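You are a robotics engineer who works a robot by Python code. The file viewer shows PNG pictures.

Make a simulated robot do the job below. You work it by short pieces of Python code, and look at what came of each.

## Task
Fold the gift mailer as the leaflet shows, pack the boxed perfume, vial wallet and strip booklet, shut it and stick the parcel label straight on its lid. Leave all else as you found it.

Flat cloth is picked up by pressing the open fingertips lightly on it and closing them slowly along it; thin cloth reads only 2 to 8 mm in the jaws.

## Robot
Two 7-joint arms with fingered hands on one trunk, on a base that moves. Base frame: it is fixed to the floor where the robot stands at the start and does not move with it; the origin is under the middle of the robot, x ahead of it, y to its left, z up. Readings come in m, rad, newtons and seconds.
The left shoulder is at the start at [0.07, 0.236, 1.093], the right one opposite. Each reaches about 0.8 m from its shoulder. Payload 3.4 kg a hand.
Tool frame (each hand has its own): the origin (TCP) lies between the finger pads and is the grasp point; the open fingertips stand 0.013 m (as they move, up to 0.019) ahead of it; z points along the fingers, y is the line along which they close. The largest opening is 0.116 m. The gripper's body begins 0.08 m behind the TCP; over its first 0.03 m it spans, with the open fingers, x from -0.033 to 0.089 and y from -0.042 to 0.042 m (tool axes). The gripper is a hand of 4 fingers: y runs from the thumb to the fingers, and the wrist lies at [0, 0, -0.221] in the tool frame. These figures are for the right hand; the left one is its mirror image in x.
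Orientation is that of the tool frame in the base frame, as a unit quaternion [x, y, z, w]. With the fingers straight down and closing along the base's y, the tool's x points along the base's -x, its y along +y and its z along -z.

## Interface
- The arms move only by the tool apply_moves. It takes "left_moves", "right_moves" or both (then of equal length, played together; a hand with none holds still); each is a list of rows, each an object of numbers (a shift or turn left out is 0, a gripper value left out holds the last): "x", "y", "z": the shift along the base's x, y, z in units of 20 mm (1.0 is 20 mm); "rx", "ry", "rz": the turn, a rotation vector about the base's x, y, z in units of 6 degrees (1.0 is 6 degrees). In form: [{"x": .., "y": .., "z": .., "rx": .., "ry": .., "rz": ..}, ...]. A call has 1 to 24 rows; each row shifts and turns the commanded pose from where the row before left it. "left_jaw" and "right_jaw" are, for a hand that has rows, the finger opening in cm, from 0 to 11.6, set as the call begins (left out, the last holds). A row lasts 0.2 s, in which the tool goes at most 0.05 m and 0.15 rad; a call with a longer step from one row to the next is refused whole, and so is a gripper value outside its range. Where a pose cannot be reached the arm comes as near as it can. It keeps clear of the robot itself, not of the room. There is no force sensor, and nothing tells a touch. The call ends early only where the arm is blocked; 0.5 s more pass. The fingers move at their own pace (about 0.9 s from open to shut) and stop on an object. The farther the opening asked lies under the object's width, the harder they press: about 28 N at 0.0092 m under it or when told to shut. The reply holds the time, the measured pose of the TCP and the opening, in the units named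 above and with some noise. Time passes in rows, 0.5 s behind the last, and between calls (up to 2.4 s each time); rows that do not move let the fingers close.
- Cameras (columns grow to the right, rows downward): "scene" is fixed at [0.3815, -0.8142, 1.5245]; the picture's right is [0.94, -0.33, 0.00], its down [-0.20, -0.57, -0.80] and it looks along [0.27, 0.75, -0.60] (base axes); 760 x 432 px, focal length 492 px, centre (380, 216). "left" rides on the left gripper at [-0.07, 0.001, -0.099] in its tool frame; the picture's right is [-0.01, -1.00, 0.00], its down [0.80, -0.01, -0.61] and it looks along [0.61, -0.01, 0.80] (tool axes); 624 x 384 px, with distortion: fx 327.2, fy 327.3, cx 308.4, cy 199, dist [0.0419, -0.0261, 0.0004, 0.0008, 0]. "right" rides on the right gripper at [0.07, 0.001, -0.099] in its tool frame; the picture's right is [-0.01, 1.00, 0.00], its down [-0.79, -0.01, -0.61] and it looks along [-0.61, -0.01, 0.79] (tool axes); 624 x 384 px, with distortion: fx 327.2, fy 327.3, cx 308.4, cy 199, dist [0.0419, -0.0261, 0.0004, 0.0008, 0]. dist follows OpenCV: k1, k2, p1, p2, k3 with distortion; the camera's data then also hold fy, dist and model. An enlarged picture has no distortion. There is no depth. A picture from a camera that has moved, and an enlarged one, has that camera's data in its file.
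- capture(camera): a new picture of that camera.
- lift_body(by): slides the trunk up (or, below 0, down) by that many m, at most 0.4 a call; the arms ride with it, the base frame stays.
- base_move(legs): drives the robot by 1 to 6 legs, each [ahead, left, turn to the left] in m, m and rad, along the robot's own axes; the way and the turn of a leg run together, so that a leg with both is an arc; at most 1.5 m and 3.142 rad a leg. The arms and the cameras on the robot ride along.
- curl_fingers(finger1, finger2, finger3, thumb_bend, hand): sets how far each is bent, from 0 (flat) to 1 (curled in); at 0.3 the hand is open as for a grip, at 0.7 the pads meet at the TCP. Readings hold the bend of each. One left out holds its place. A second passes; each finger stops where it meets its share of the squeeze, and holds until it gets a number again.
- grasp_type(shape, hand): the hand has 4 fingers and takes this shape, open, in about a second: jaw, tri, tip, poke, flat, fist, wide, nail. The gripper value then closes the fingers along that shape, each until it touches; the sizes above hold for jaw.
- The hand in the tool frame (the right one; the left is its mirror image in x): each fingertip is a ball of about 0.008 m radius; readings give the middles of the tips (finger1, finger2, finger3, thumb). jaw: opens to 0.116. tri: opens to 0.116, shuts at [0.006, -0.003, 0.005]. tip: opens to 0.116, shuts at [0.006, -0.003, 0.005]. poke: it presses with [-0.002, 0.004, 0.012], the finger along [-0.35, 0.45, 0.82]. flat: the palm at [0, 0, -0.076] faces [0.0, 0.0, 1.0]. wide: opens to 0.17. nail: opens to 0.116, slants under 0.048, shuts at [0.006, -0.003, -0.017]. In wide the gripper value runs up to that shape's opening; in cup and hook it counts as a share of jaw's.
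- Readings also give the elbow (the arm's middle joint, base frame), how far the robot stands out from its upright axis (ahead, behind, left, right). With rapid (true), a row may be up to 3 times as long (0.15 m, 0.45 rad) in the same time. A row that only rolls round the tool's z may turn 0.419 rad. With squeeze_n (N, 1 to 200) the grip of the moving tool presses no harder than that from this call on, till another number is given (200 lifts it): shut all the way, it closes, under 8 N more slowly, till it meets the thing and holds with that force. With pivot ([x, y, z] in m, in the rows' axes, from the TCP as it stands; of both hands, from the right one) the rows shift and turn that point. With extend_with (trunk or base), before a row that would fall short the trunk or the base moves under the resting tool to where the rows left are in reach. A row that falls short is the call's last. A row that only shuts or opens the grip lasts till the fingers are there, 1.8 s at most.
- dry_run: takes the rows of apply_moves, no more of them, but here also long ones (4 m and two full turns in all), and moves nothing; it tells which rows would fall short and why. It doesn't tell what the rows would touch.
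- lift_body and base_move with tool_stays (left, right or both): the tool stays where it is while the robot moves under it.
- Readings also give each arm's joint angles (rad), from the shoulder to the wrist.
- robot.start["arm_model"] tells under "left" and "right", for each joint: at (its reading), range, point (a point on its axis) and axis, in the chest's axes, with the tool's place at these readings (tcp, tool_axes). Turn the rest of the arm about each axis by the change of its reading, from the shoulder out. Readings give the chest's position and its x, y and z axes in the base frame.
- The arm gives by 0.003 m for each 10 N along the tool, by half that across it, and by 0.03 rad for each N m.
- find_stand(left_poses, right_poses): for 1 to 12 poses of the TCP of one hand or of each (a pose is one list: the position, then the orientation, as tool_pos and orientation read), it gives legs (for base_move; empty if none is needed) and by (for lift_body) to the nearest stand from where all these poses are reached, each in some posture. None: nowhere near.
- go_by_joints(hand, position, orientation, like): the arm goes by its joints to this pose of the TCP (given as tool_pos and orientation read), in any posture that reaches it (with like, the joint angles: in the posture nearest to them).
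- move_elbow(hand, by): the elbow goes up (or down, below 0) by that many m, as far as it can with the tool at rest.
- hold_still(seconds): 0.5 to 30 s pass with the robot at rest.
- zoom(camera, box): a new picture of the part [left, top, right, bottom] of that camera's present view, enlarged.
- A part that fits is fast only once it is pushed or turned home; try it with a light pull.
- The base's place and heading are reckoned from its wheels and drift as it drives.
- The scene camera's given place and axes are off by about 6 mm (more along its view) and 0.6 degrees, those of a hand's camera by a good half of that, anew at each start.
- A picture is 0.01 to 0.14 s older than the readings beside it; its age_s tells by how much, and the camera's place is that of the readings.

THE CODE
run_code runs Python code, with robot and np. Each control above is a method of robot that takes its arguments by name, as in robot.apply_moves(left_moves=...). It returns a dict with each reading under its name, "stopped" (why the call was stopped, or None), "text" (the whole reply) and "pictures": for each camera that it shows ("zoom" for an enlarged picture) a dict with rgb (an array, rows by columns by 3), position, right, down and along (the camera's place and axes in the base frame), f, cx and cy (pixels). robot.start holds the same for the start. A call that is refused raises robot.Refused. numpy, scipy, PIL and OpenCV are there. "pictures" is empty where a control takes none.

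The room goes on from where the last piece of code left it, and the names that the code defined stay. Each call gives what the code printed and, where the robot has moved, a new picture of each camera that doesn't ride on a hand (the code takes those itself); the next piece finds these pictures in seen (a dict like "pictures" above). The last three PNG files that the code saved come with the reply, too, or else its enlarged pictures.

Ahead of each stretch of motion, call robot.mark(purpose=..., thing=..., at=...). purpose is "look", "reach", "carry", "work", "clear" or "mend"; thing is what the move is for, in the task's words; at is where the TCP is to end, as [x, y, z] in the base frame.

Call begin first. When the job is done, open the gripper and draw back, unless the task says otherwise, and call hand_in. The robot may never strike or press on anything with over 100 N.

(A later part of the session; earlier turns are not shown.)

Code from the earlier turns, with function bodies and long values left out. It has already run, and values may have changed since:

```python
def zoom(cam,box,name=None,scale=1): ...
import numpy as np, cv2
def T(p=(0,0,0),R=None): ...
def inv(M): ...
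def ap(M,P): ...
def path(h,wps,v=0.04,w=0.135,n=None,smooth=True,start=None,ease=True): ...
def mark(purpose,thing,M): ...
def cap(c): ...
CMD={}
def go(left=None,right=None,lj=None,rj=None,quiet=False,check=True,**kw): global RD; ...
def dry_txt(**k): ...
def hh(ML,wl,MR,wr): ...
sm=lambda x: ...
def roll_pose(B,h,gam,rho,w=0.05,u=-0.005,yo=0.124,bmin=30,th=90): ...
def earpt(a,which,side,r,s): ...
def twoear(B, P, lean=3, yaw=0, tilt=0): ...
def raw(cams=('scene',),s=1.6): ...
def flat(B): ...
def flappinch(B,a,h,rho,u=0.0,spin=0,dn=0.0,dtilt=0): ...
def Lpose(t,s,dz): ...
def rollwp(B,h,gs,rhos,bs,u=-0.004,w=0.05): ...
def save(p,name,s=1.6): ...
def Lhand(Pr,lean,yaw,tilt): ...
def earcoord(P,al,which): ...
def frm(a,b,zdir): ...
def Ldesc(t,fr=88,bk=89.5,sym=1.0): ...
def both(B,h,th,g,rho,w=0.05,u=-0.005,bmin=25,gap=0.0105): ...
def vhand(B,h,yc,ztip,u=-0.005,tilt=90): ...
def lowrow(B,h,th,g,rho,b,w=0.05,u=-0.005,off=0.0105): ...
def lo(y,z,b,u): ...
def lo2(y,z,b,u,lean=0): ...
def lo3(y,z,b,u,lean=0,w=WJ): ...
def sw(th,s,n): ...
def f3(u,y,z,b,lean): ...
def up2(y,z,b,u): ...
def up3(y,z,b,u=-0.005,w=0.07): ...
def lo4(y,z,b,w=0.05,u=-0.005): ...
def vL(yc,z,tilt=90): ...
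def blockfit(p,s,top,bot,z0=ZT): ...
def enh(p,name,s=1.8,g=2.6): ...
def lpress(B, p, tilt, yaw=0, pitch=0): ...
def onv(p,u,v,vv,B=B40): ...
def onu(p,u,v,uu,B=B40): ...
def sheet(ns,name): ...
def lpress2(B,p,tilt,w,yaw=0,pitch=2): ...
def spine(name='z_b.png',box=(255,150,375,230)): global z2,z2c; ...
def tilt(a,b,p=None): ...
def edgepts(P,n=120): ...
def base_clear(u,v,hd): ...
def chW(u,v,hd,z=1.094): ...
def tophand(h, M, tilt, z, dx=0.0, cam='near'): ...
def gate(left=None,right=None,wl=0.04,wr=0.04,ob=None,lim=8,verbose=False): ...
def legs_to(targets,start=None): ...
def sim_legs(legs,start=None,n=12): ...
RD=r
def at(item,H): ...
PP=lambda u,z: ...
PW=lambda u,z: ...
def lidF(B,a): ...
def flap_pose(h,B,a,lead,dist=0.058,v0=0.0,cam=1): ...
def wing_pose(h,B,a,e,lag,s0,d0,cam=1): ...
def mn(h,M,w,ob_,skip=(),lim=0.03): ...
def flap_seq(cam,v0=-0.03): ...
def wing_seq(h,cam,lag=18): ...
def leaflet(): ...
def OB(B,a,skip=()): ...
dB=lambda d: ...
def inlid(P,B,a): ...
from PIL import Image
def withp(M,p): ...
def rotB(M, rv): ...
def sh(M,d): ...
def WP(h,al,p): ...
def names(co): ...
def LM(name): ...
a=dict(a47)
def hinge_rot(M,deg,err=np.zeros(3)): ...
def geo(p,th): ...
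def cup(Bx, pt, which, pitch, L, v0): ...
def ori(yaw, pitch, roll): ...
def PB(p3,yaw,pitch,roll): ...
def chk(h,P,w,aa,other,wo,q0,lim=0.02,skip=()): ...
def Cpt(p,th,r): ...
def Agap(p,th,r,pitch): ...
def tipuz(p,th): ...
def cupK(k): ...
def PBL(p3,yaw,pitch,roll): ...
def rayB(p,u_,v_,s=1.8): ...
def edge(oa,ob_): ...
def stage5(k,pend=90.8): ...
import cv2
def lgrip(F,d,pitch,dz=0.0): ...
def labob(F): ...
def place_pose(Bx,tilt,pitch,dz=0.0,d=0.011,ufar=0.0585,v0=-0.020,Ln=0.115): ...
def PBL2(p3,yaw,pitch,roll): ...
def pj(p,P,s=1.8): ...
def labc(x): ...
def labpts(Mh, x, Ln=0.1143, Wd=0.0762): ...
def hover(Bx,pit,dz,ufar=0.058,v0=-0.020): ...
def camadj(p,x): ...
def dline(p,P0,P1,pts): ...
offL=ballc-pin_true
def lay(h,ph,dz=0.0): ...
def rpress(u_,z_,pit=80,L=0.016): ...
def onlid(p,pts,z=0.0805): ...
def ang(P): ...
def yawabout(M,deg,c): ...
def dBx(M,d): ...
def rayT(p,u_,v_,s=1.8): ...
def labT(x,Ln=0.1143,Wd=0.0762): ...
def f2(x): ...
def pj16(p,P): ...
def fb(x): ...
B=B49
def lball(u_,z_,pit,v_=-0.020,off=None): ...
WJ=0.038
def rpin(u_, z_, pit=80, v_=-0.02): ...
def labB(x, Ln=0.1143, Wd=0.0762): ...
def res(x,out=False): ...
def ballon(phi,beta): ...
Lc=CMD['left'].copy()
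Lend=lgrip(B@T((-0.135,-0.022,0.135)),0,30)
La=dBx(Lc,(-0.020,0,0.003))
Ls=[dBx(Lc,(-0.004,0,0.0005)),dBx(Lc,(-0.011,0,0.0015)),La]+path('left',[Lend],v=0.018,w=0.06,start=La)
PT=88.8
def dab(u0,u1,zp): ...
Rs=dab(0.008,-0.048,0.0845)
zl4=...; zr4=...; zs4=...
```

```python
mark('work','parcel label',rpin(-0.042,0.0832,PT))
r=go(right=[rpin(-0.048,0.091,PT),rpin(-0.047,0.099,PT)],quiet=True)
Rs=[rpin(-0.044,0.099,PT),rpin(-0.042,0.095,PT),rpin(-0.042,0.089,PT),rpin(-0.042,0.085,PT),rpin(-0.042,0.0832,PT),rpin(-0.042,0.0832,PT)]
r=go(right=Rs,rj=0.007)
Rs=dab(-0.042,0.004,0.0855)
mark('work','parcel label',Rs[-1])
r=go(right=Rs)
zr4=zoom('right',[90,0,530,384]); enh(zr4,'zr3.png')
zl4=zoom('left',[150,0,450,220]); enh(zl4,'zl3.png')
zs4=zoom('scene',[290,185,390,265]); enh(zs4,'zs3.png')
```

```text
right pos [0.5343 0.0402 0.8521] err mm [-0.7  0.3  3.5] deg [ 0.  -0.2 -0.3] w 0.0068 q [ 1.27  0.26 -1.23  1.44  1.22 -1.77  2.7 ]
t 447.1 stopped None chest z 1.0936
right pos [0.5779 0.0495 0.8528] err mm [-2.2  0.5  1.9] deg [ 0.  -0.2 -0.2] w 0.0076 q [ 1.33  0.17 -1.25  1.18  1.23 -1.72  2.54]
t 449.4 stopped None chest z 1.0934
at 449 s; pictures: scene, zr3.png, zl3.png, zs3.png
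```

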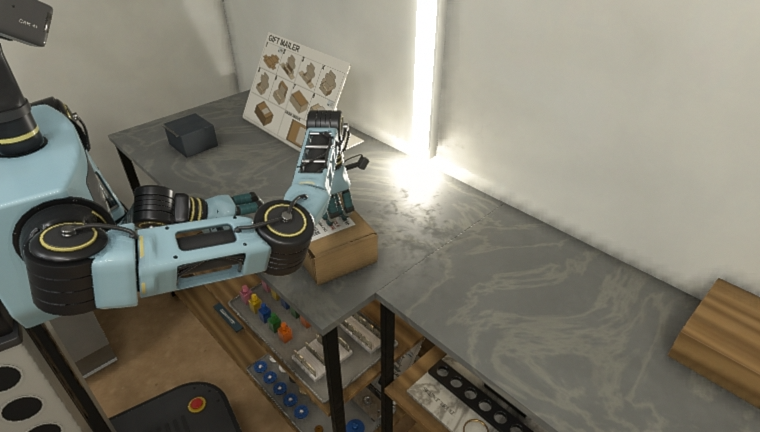

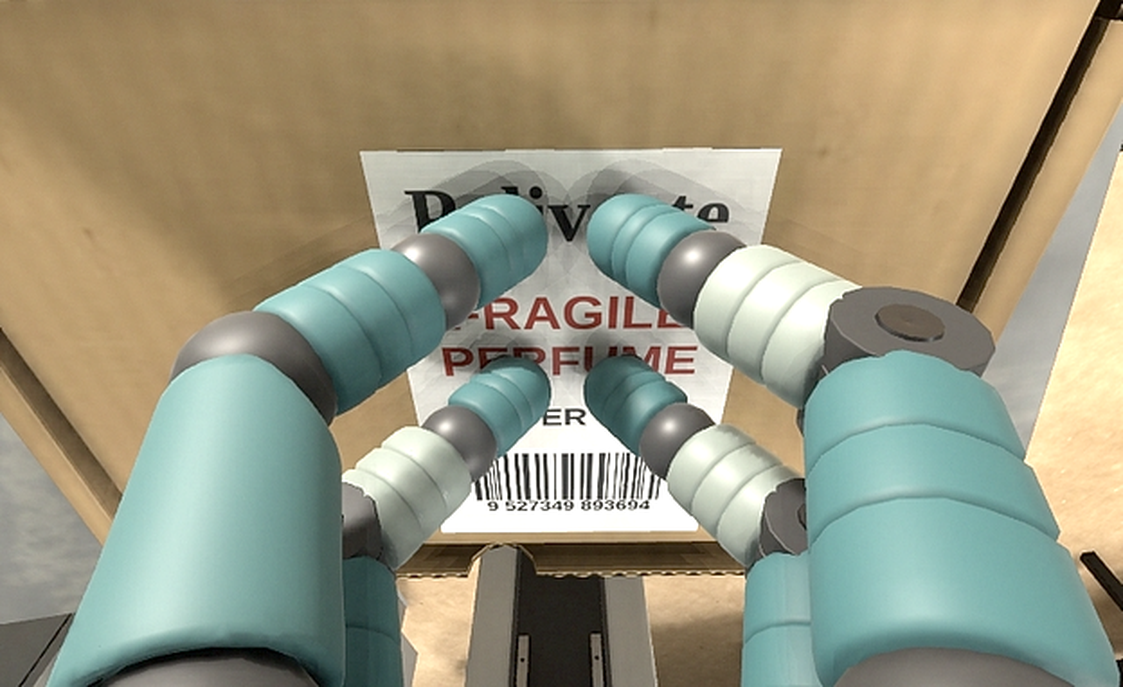

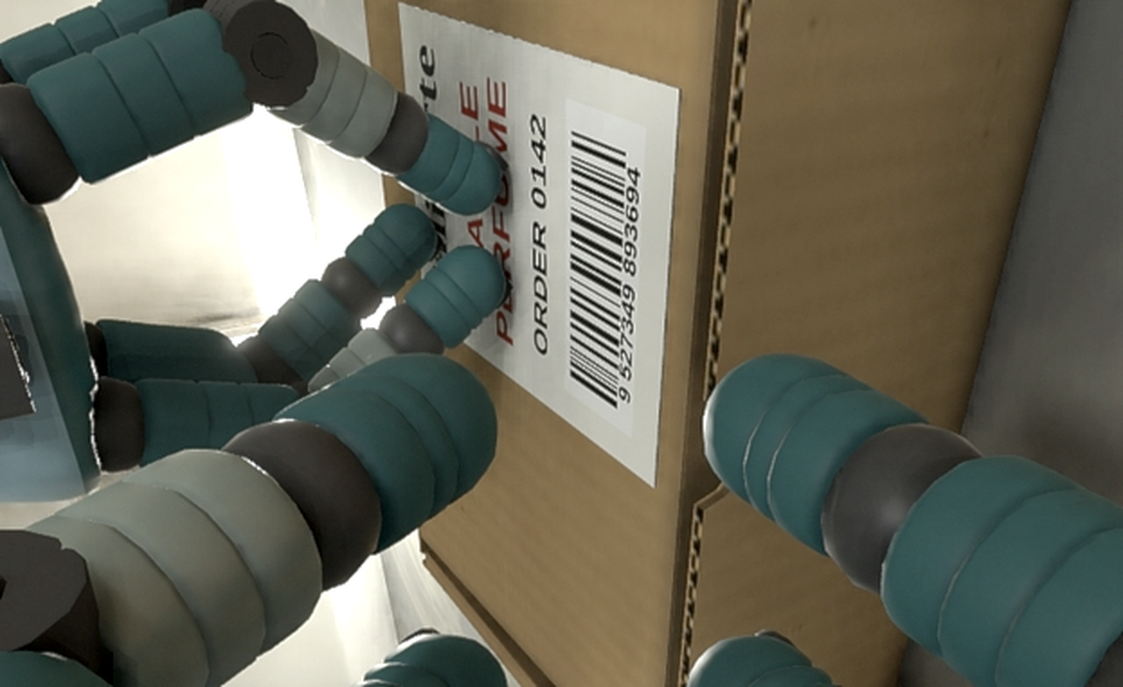

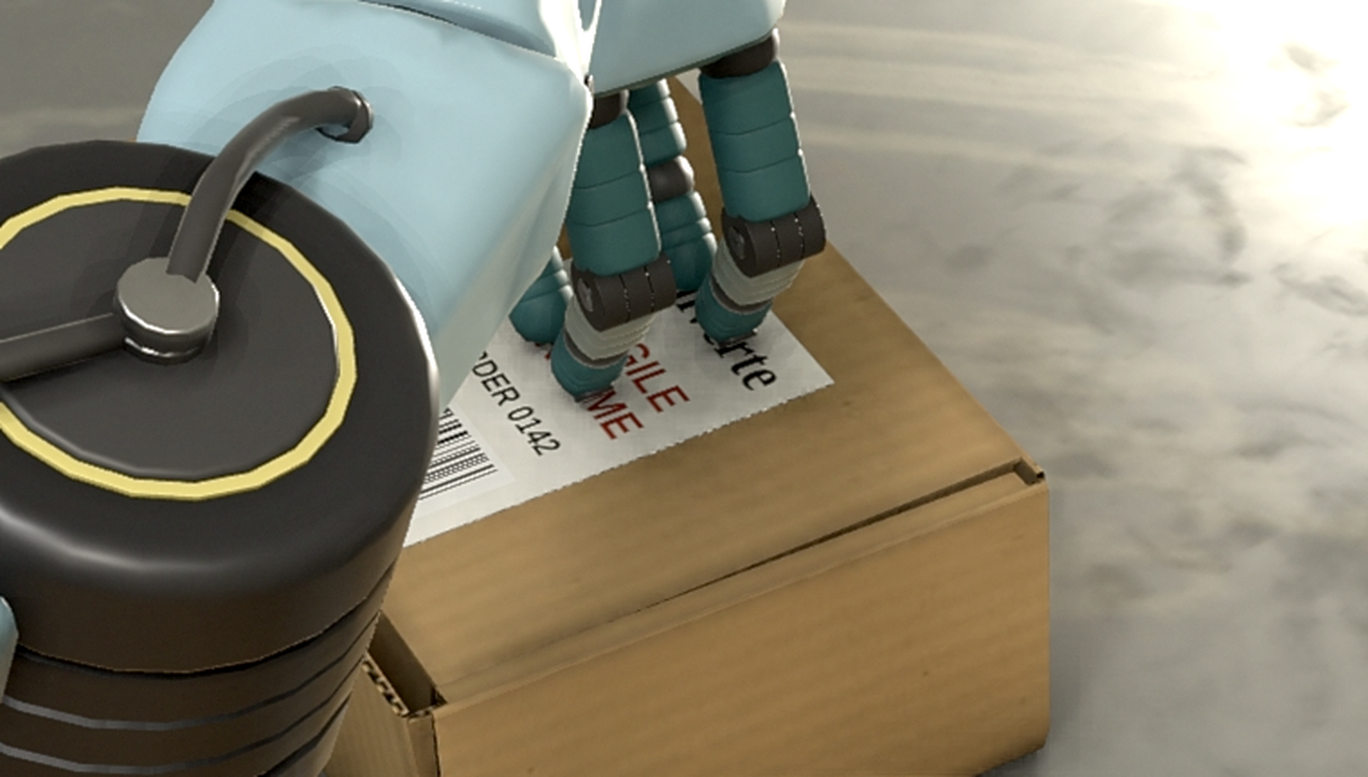

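```python
R1=rpin(0.004,0.092,PT); R2=rpin(0.004,0.104,PT); R3=rpin(0.003,0.120,88)
RF=rpin(-0.035,0.235,72,-0.075)
PR=path('right',[RF],v=0.025,w=0.1,start=R3)
LF=lgrip(B@T((-0.150,-0.005,0.150)),0,24)
PLf=path('left',[LF],n=len(PR))
print(len(PR),dry_txt(left=[CMD['left']]*3+PLf,right=[R1,R2,R3]+PR),[hh(x,0.06,y,0.08)[0] for x,y in zip(PLf,PR)])
print(mn('left',LF,0.06,OB(B,a),lim=0.12),mn('right',RF,0.08,OB(B,a),lim=0.2))
```

```text
7 every row is in reach [95, 94, 91, 90, 92, 93, 95]
[('table', 108), ('front', 87), ('lid', 97), ('flap', 97)] [('front', 157), ('back', 178), ('lid', 150), ('flap', 153), ('wingL', 198), ('spL', 200), ('inL', 200), ('feR', 154), ('beR', 169), ('wingR', 151), ('outR', 151), ('spR', 150), ('inR', 151)]
at 449 s; pictures: scene
```

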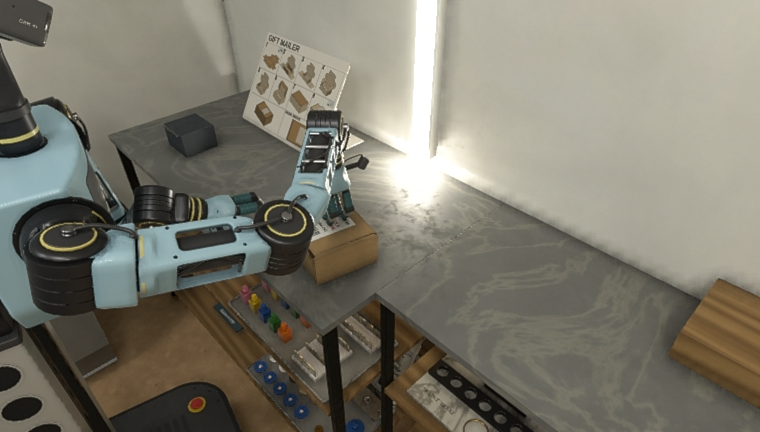

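```python
mark('clear','parcel label',RF)
r=go(right=[R1,R2,R3],quiet=True)
r=go(left=PLf,right=PR,lj=0.06,rj=0.09)
zr5=zoom('right',[60,0,560,330]); enh(zr5,'zr3.png')
zl5=cap('left'); enh(zl5,'zl3.png')
zs5=zoom('scene',[275,180,395,290]); enh(zs5,'zs3.png')
```

```text
left pos [0.4059 0.0276 0.9118] err mm [ 1.8 -1.3 -0.3] deg [-0.1  0.1 -0.1] w 0.0599 q [ 0.27  0.14 -1.3   2.36  2.33  1.79 -2.22]
right pos [ 0.5475 -0.013   1.0045] err mm [-3.   0.1 -1.2] deg [-0.2  0.2 -0.2] w 0.0885 q [ 1.56  0.5  -1.19  1.77  1.32 -1.85  2.79]
t 453.3 stopped None chest z 1.0951
at 453 s; pictures: scene, zr3.png, zl3.png, zs3.png
```

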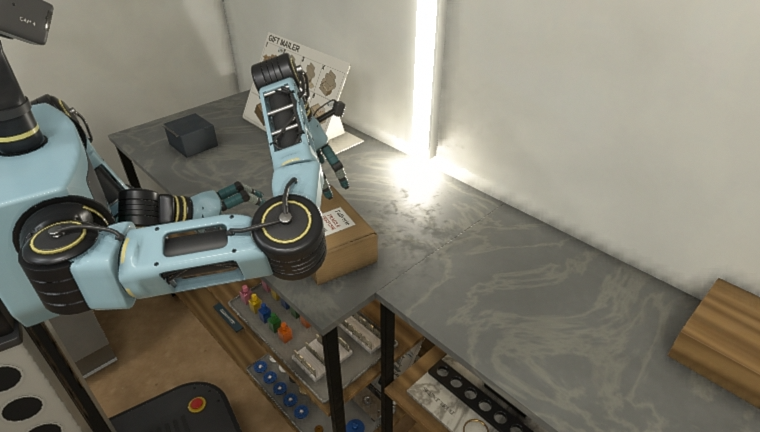

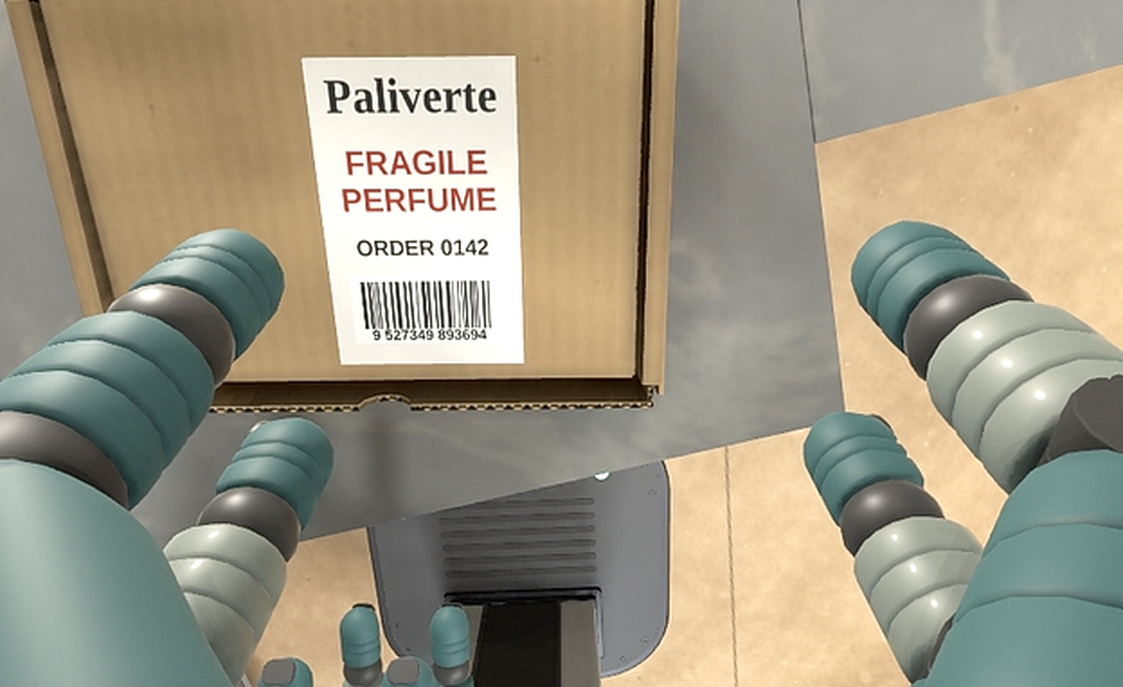

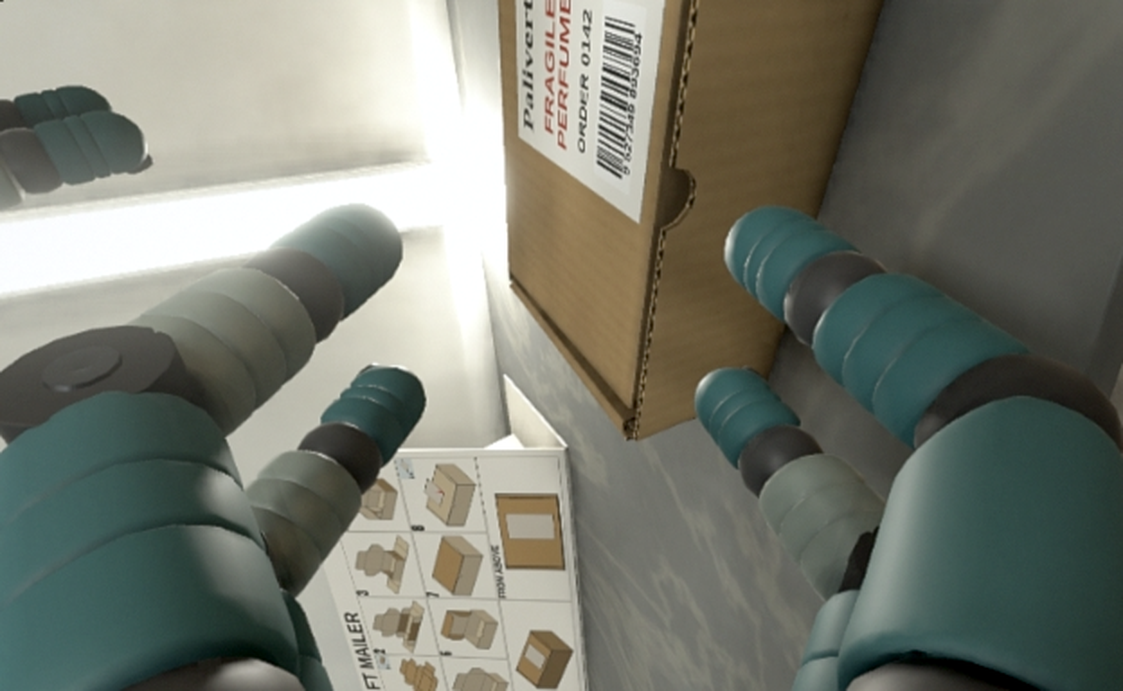

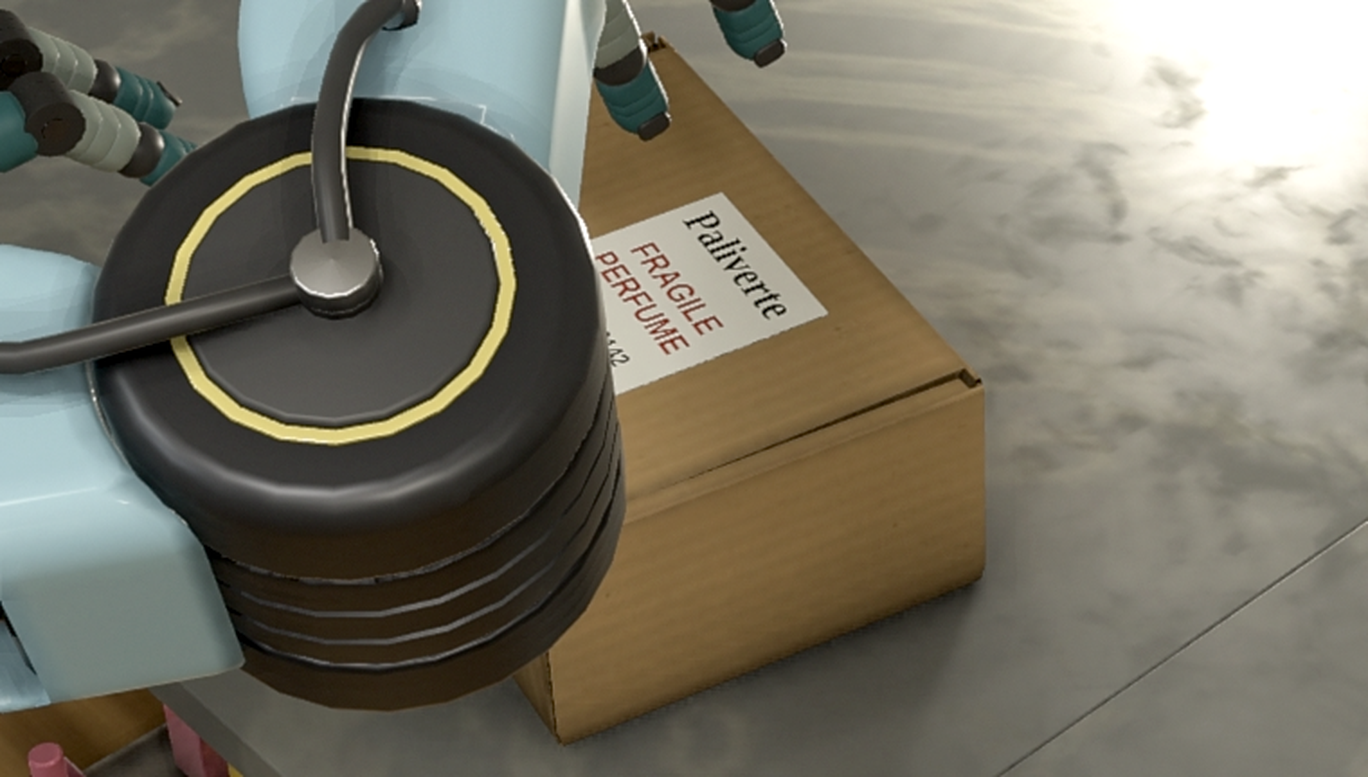

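```python
Lq=onlid(zr5,[(302,58),(515,56),(524,363),(341,364)],0.080); Fq=onlid(zr5,[(226,382),(636,377)],0.079); Sq=onlid(zr5,[(648,0),(637,375)],0.0795)
print(np.round(Lq,4).tolist(),np.round(Fq,4).tolist())
print('near edge',ang(Lq[[3,2]]),'far edge',ang(Lq[[0,1]]),'lid front',ang(Fq),'side: label',np.degrees(np.arctan2(*(Lq[1]-Lq[2])[::-1])),'lid',np.degrees(np.arctan2(*(Sq[0]-Sq[1])[::-1])))
A0=zs5['rgb'].astype(float)
r=robot.hold_still(seconds=4)
zs6=zoom('scene',[275,180,395,290]); enh(zs6,'zs3.png')
d_=np.abs(cv2.GaussianBlur(zs6['rgb'].astype(float),(0,0),1.5)-cv2.GaussianBlur(A0,(0,0),1.5)).mean(2); print('change on the box',d_[110:400,350:550].max())
now=cap('scene'); st=robot.start['pictures']['scene']['rgb']
Image.fromarray(np.vstack([st,now['rgb']])).resize((1140,1296)).save('cmp.png')
zlb=zoom('left',[270,0,480,260]); enh(zlb,'zl3.png')
```

```text
[[0.0546, 0.0186], [0.0543, -0.0588], [-0.0608, -0.0589], [-0.0605, 0.0179]] [[-0.0681, 0.068], [-0.0677, -0.106]]
near edge -0.26 far edge -0.16 lid front 0.15 side: label 0.020062836331448293 lid -0.07909722093908284
change on the box 1.0983710690513437
at 457 s; pictures: scene, zs3.png, cmp.png, zl3.png
```

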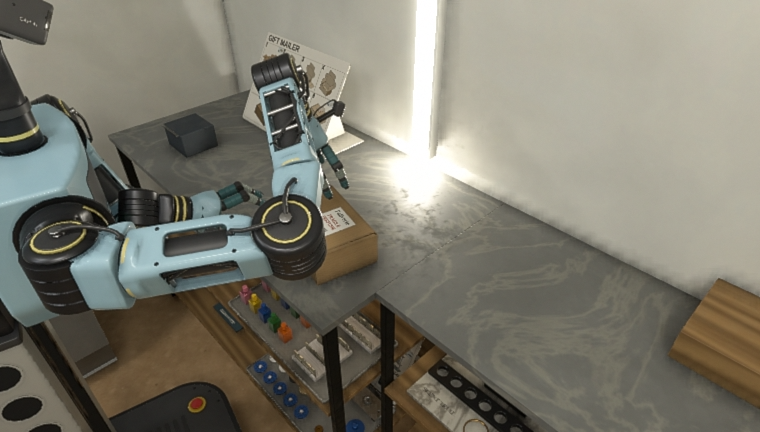

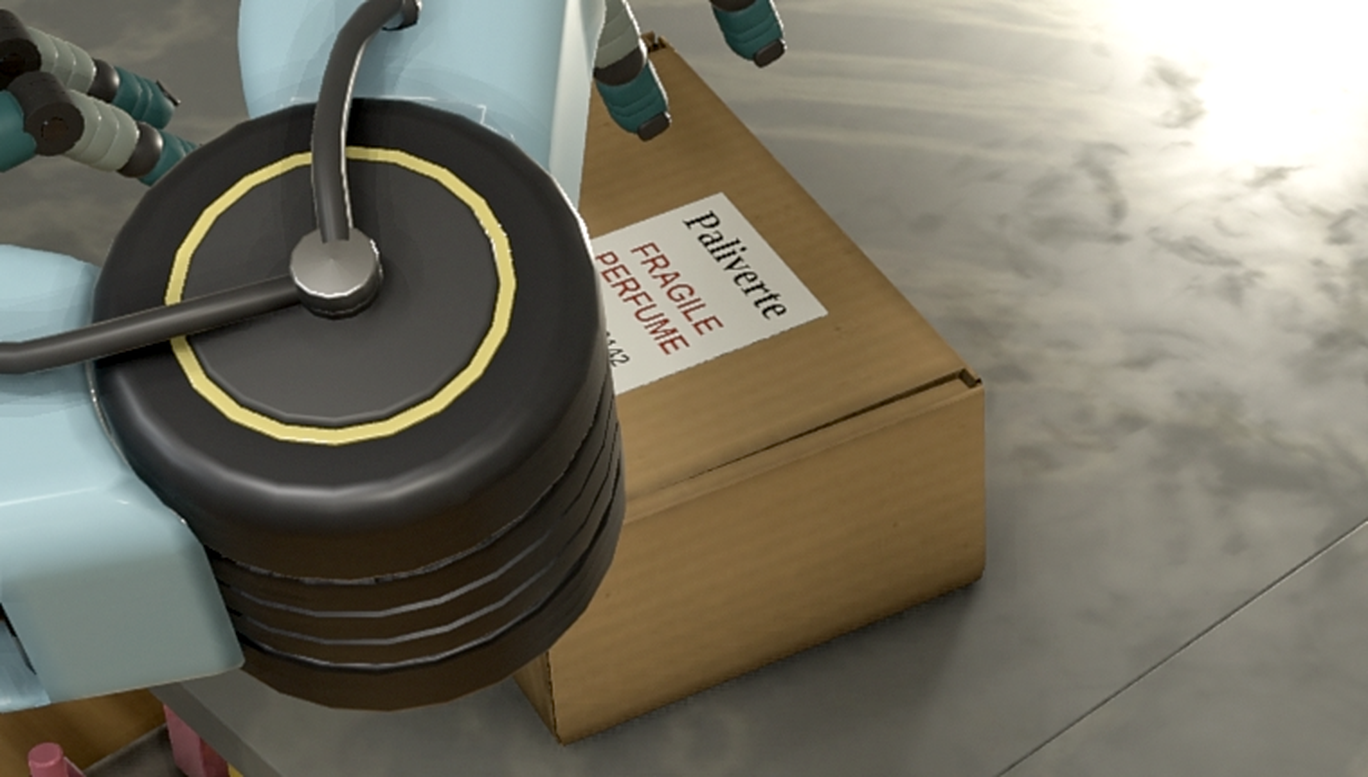

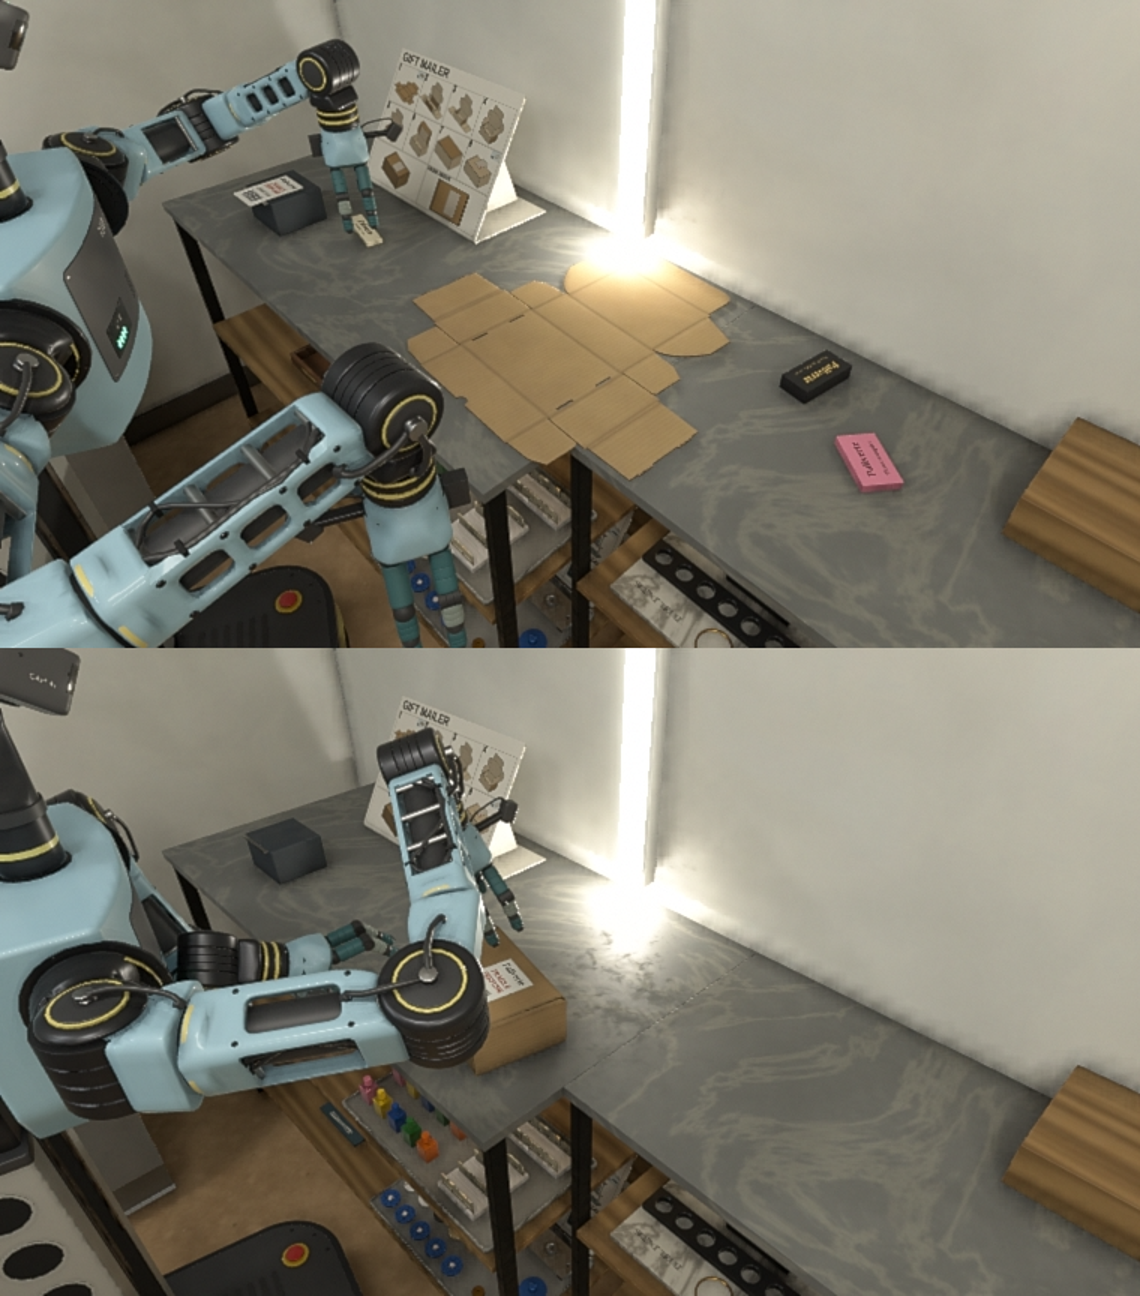

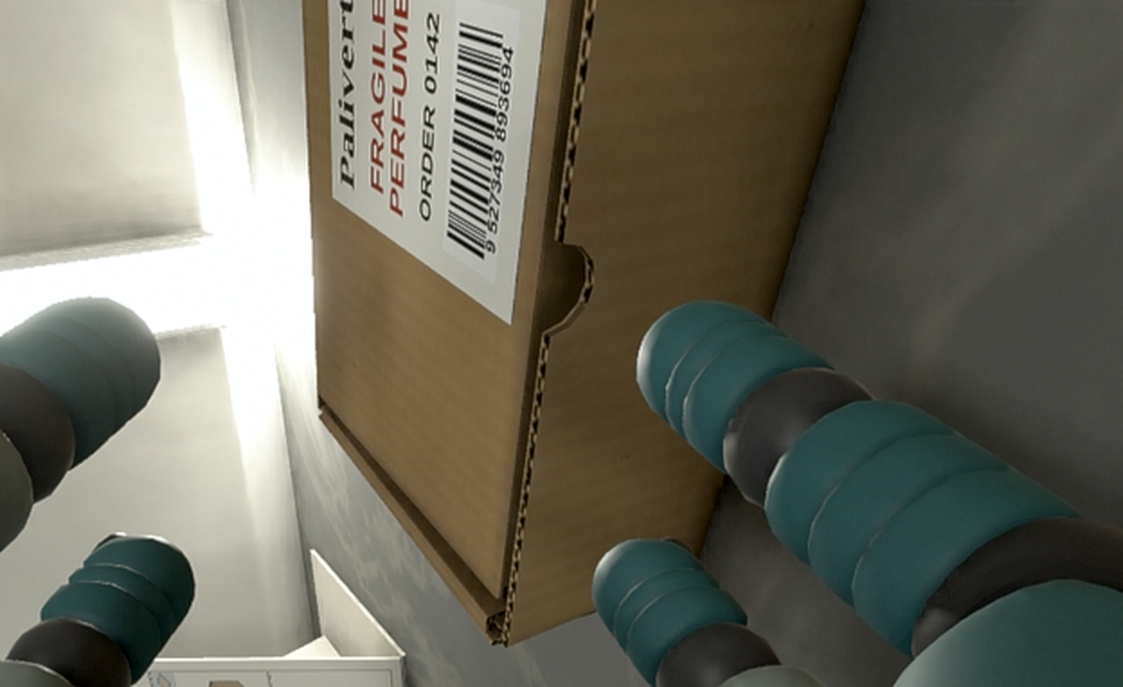

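Request:
hand_in()

```text
Handed in.
```

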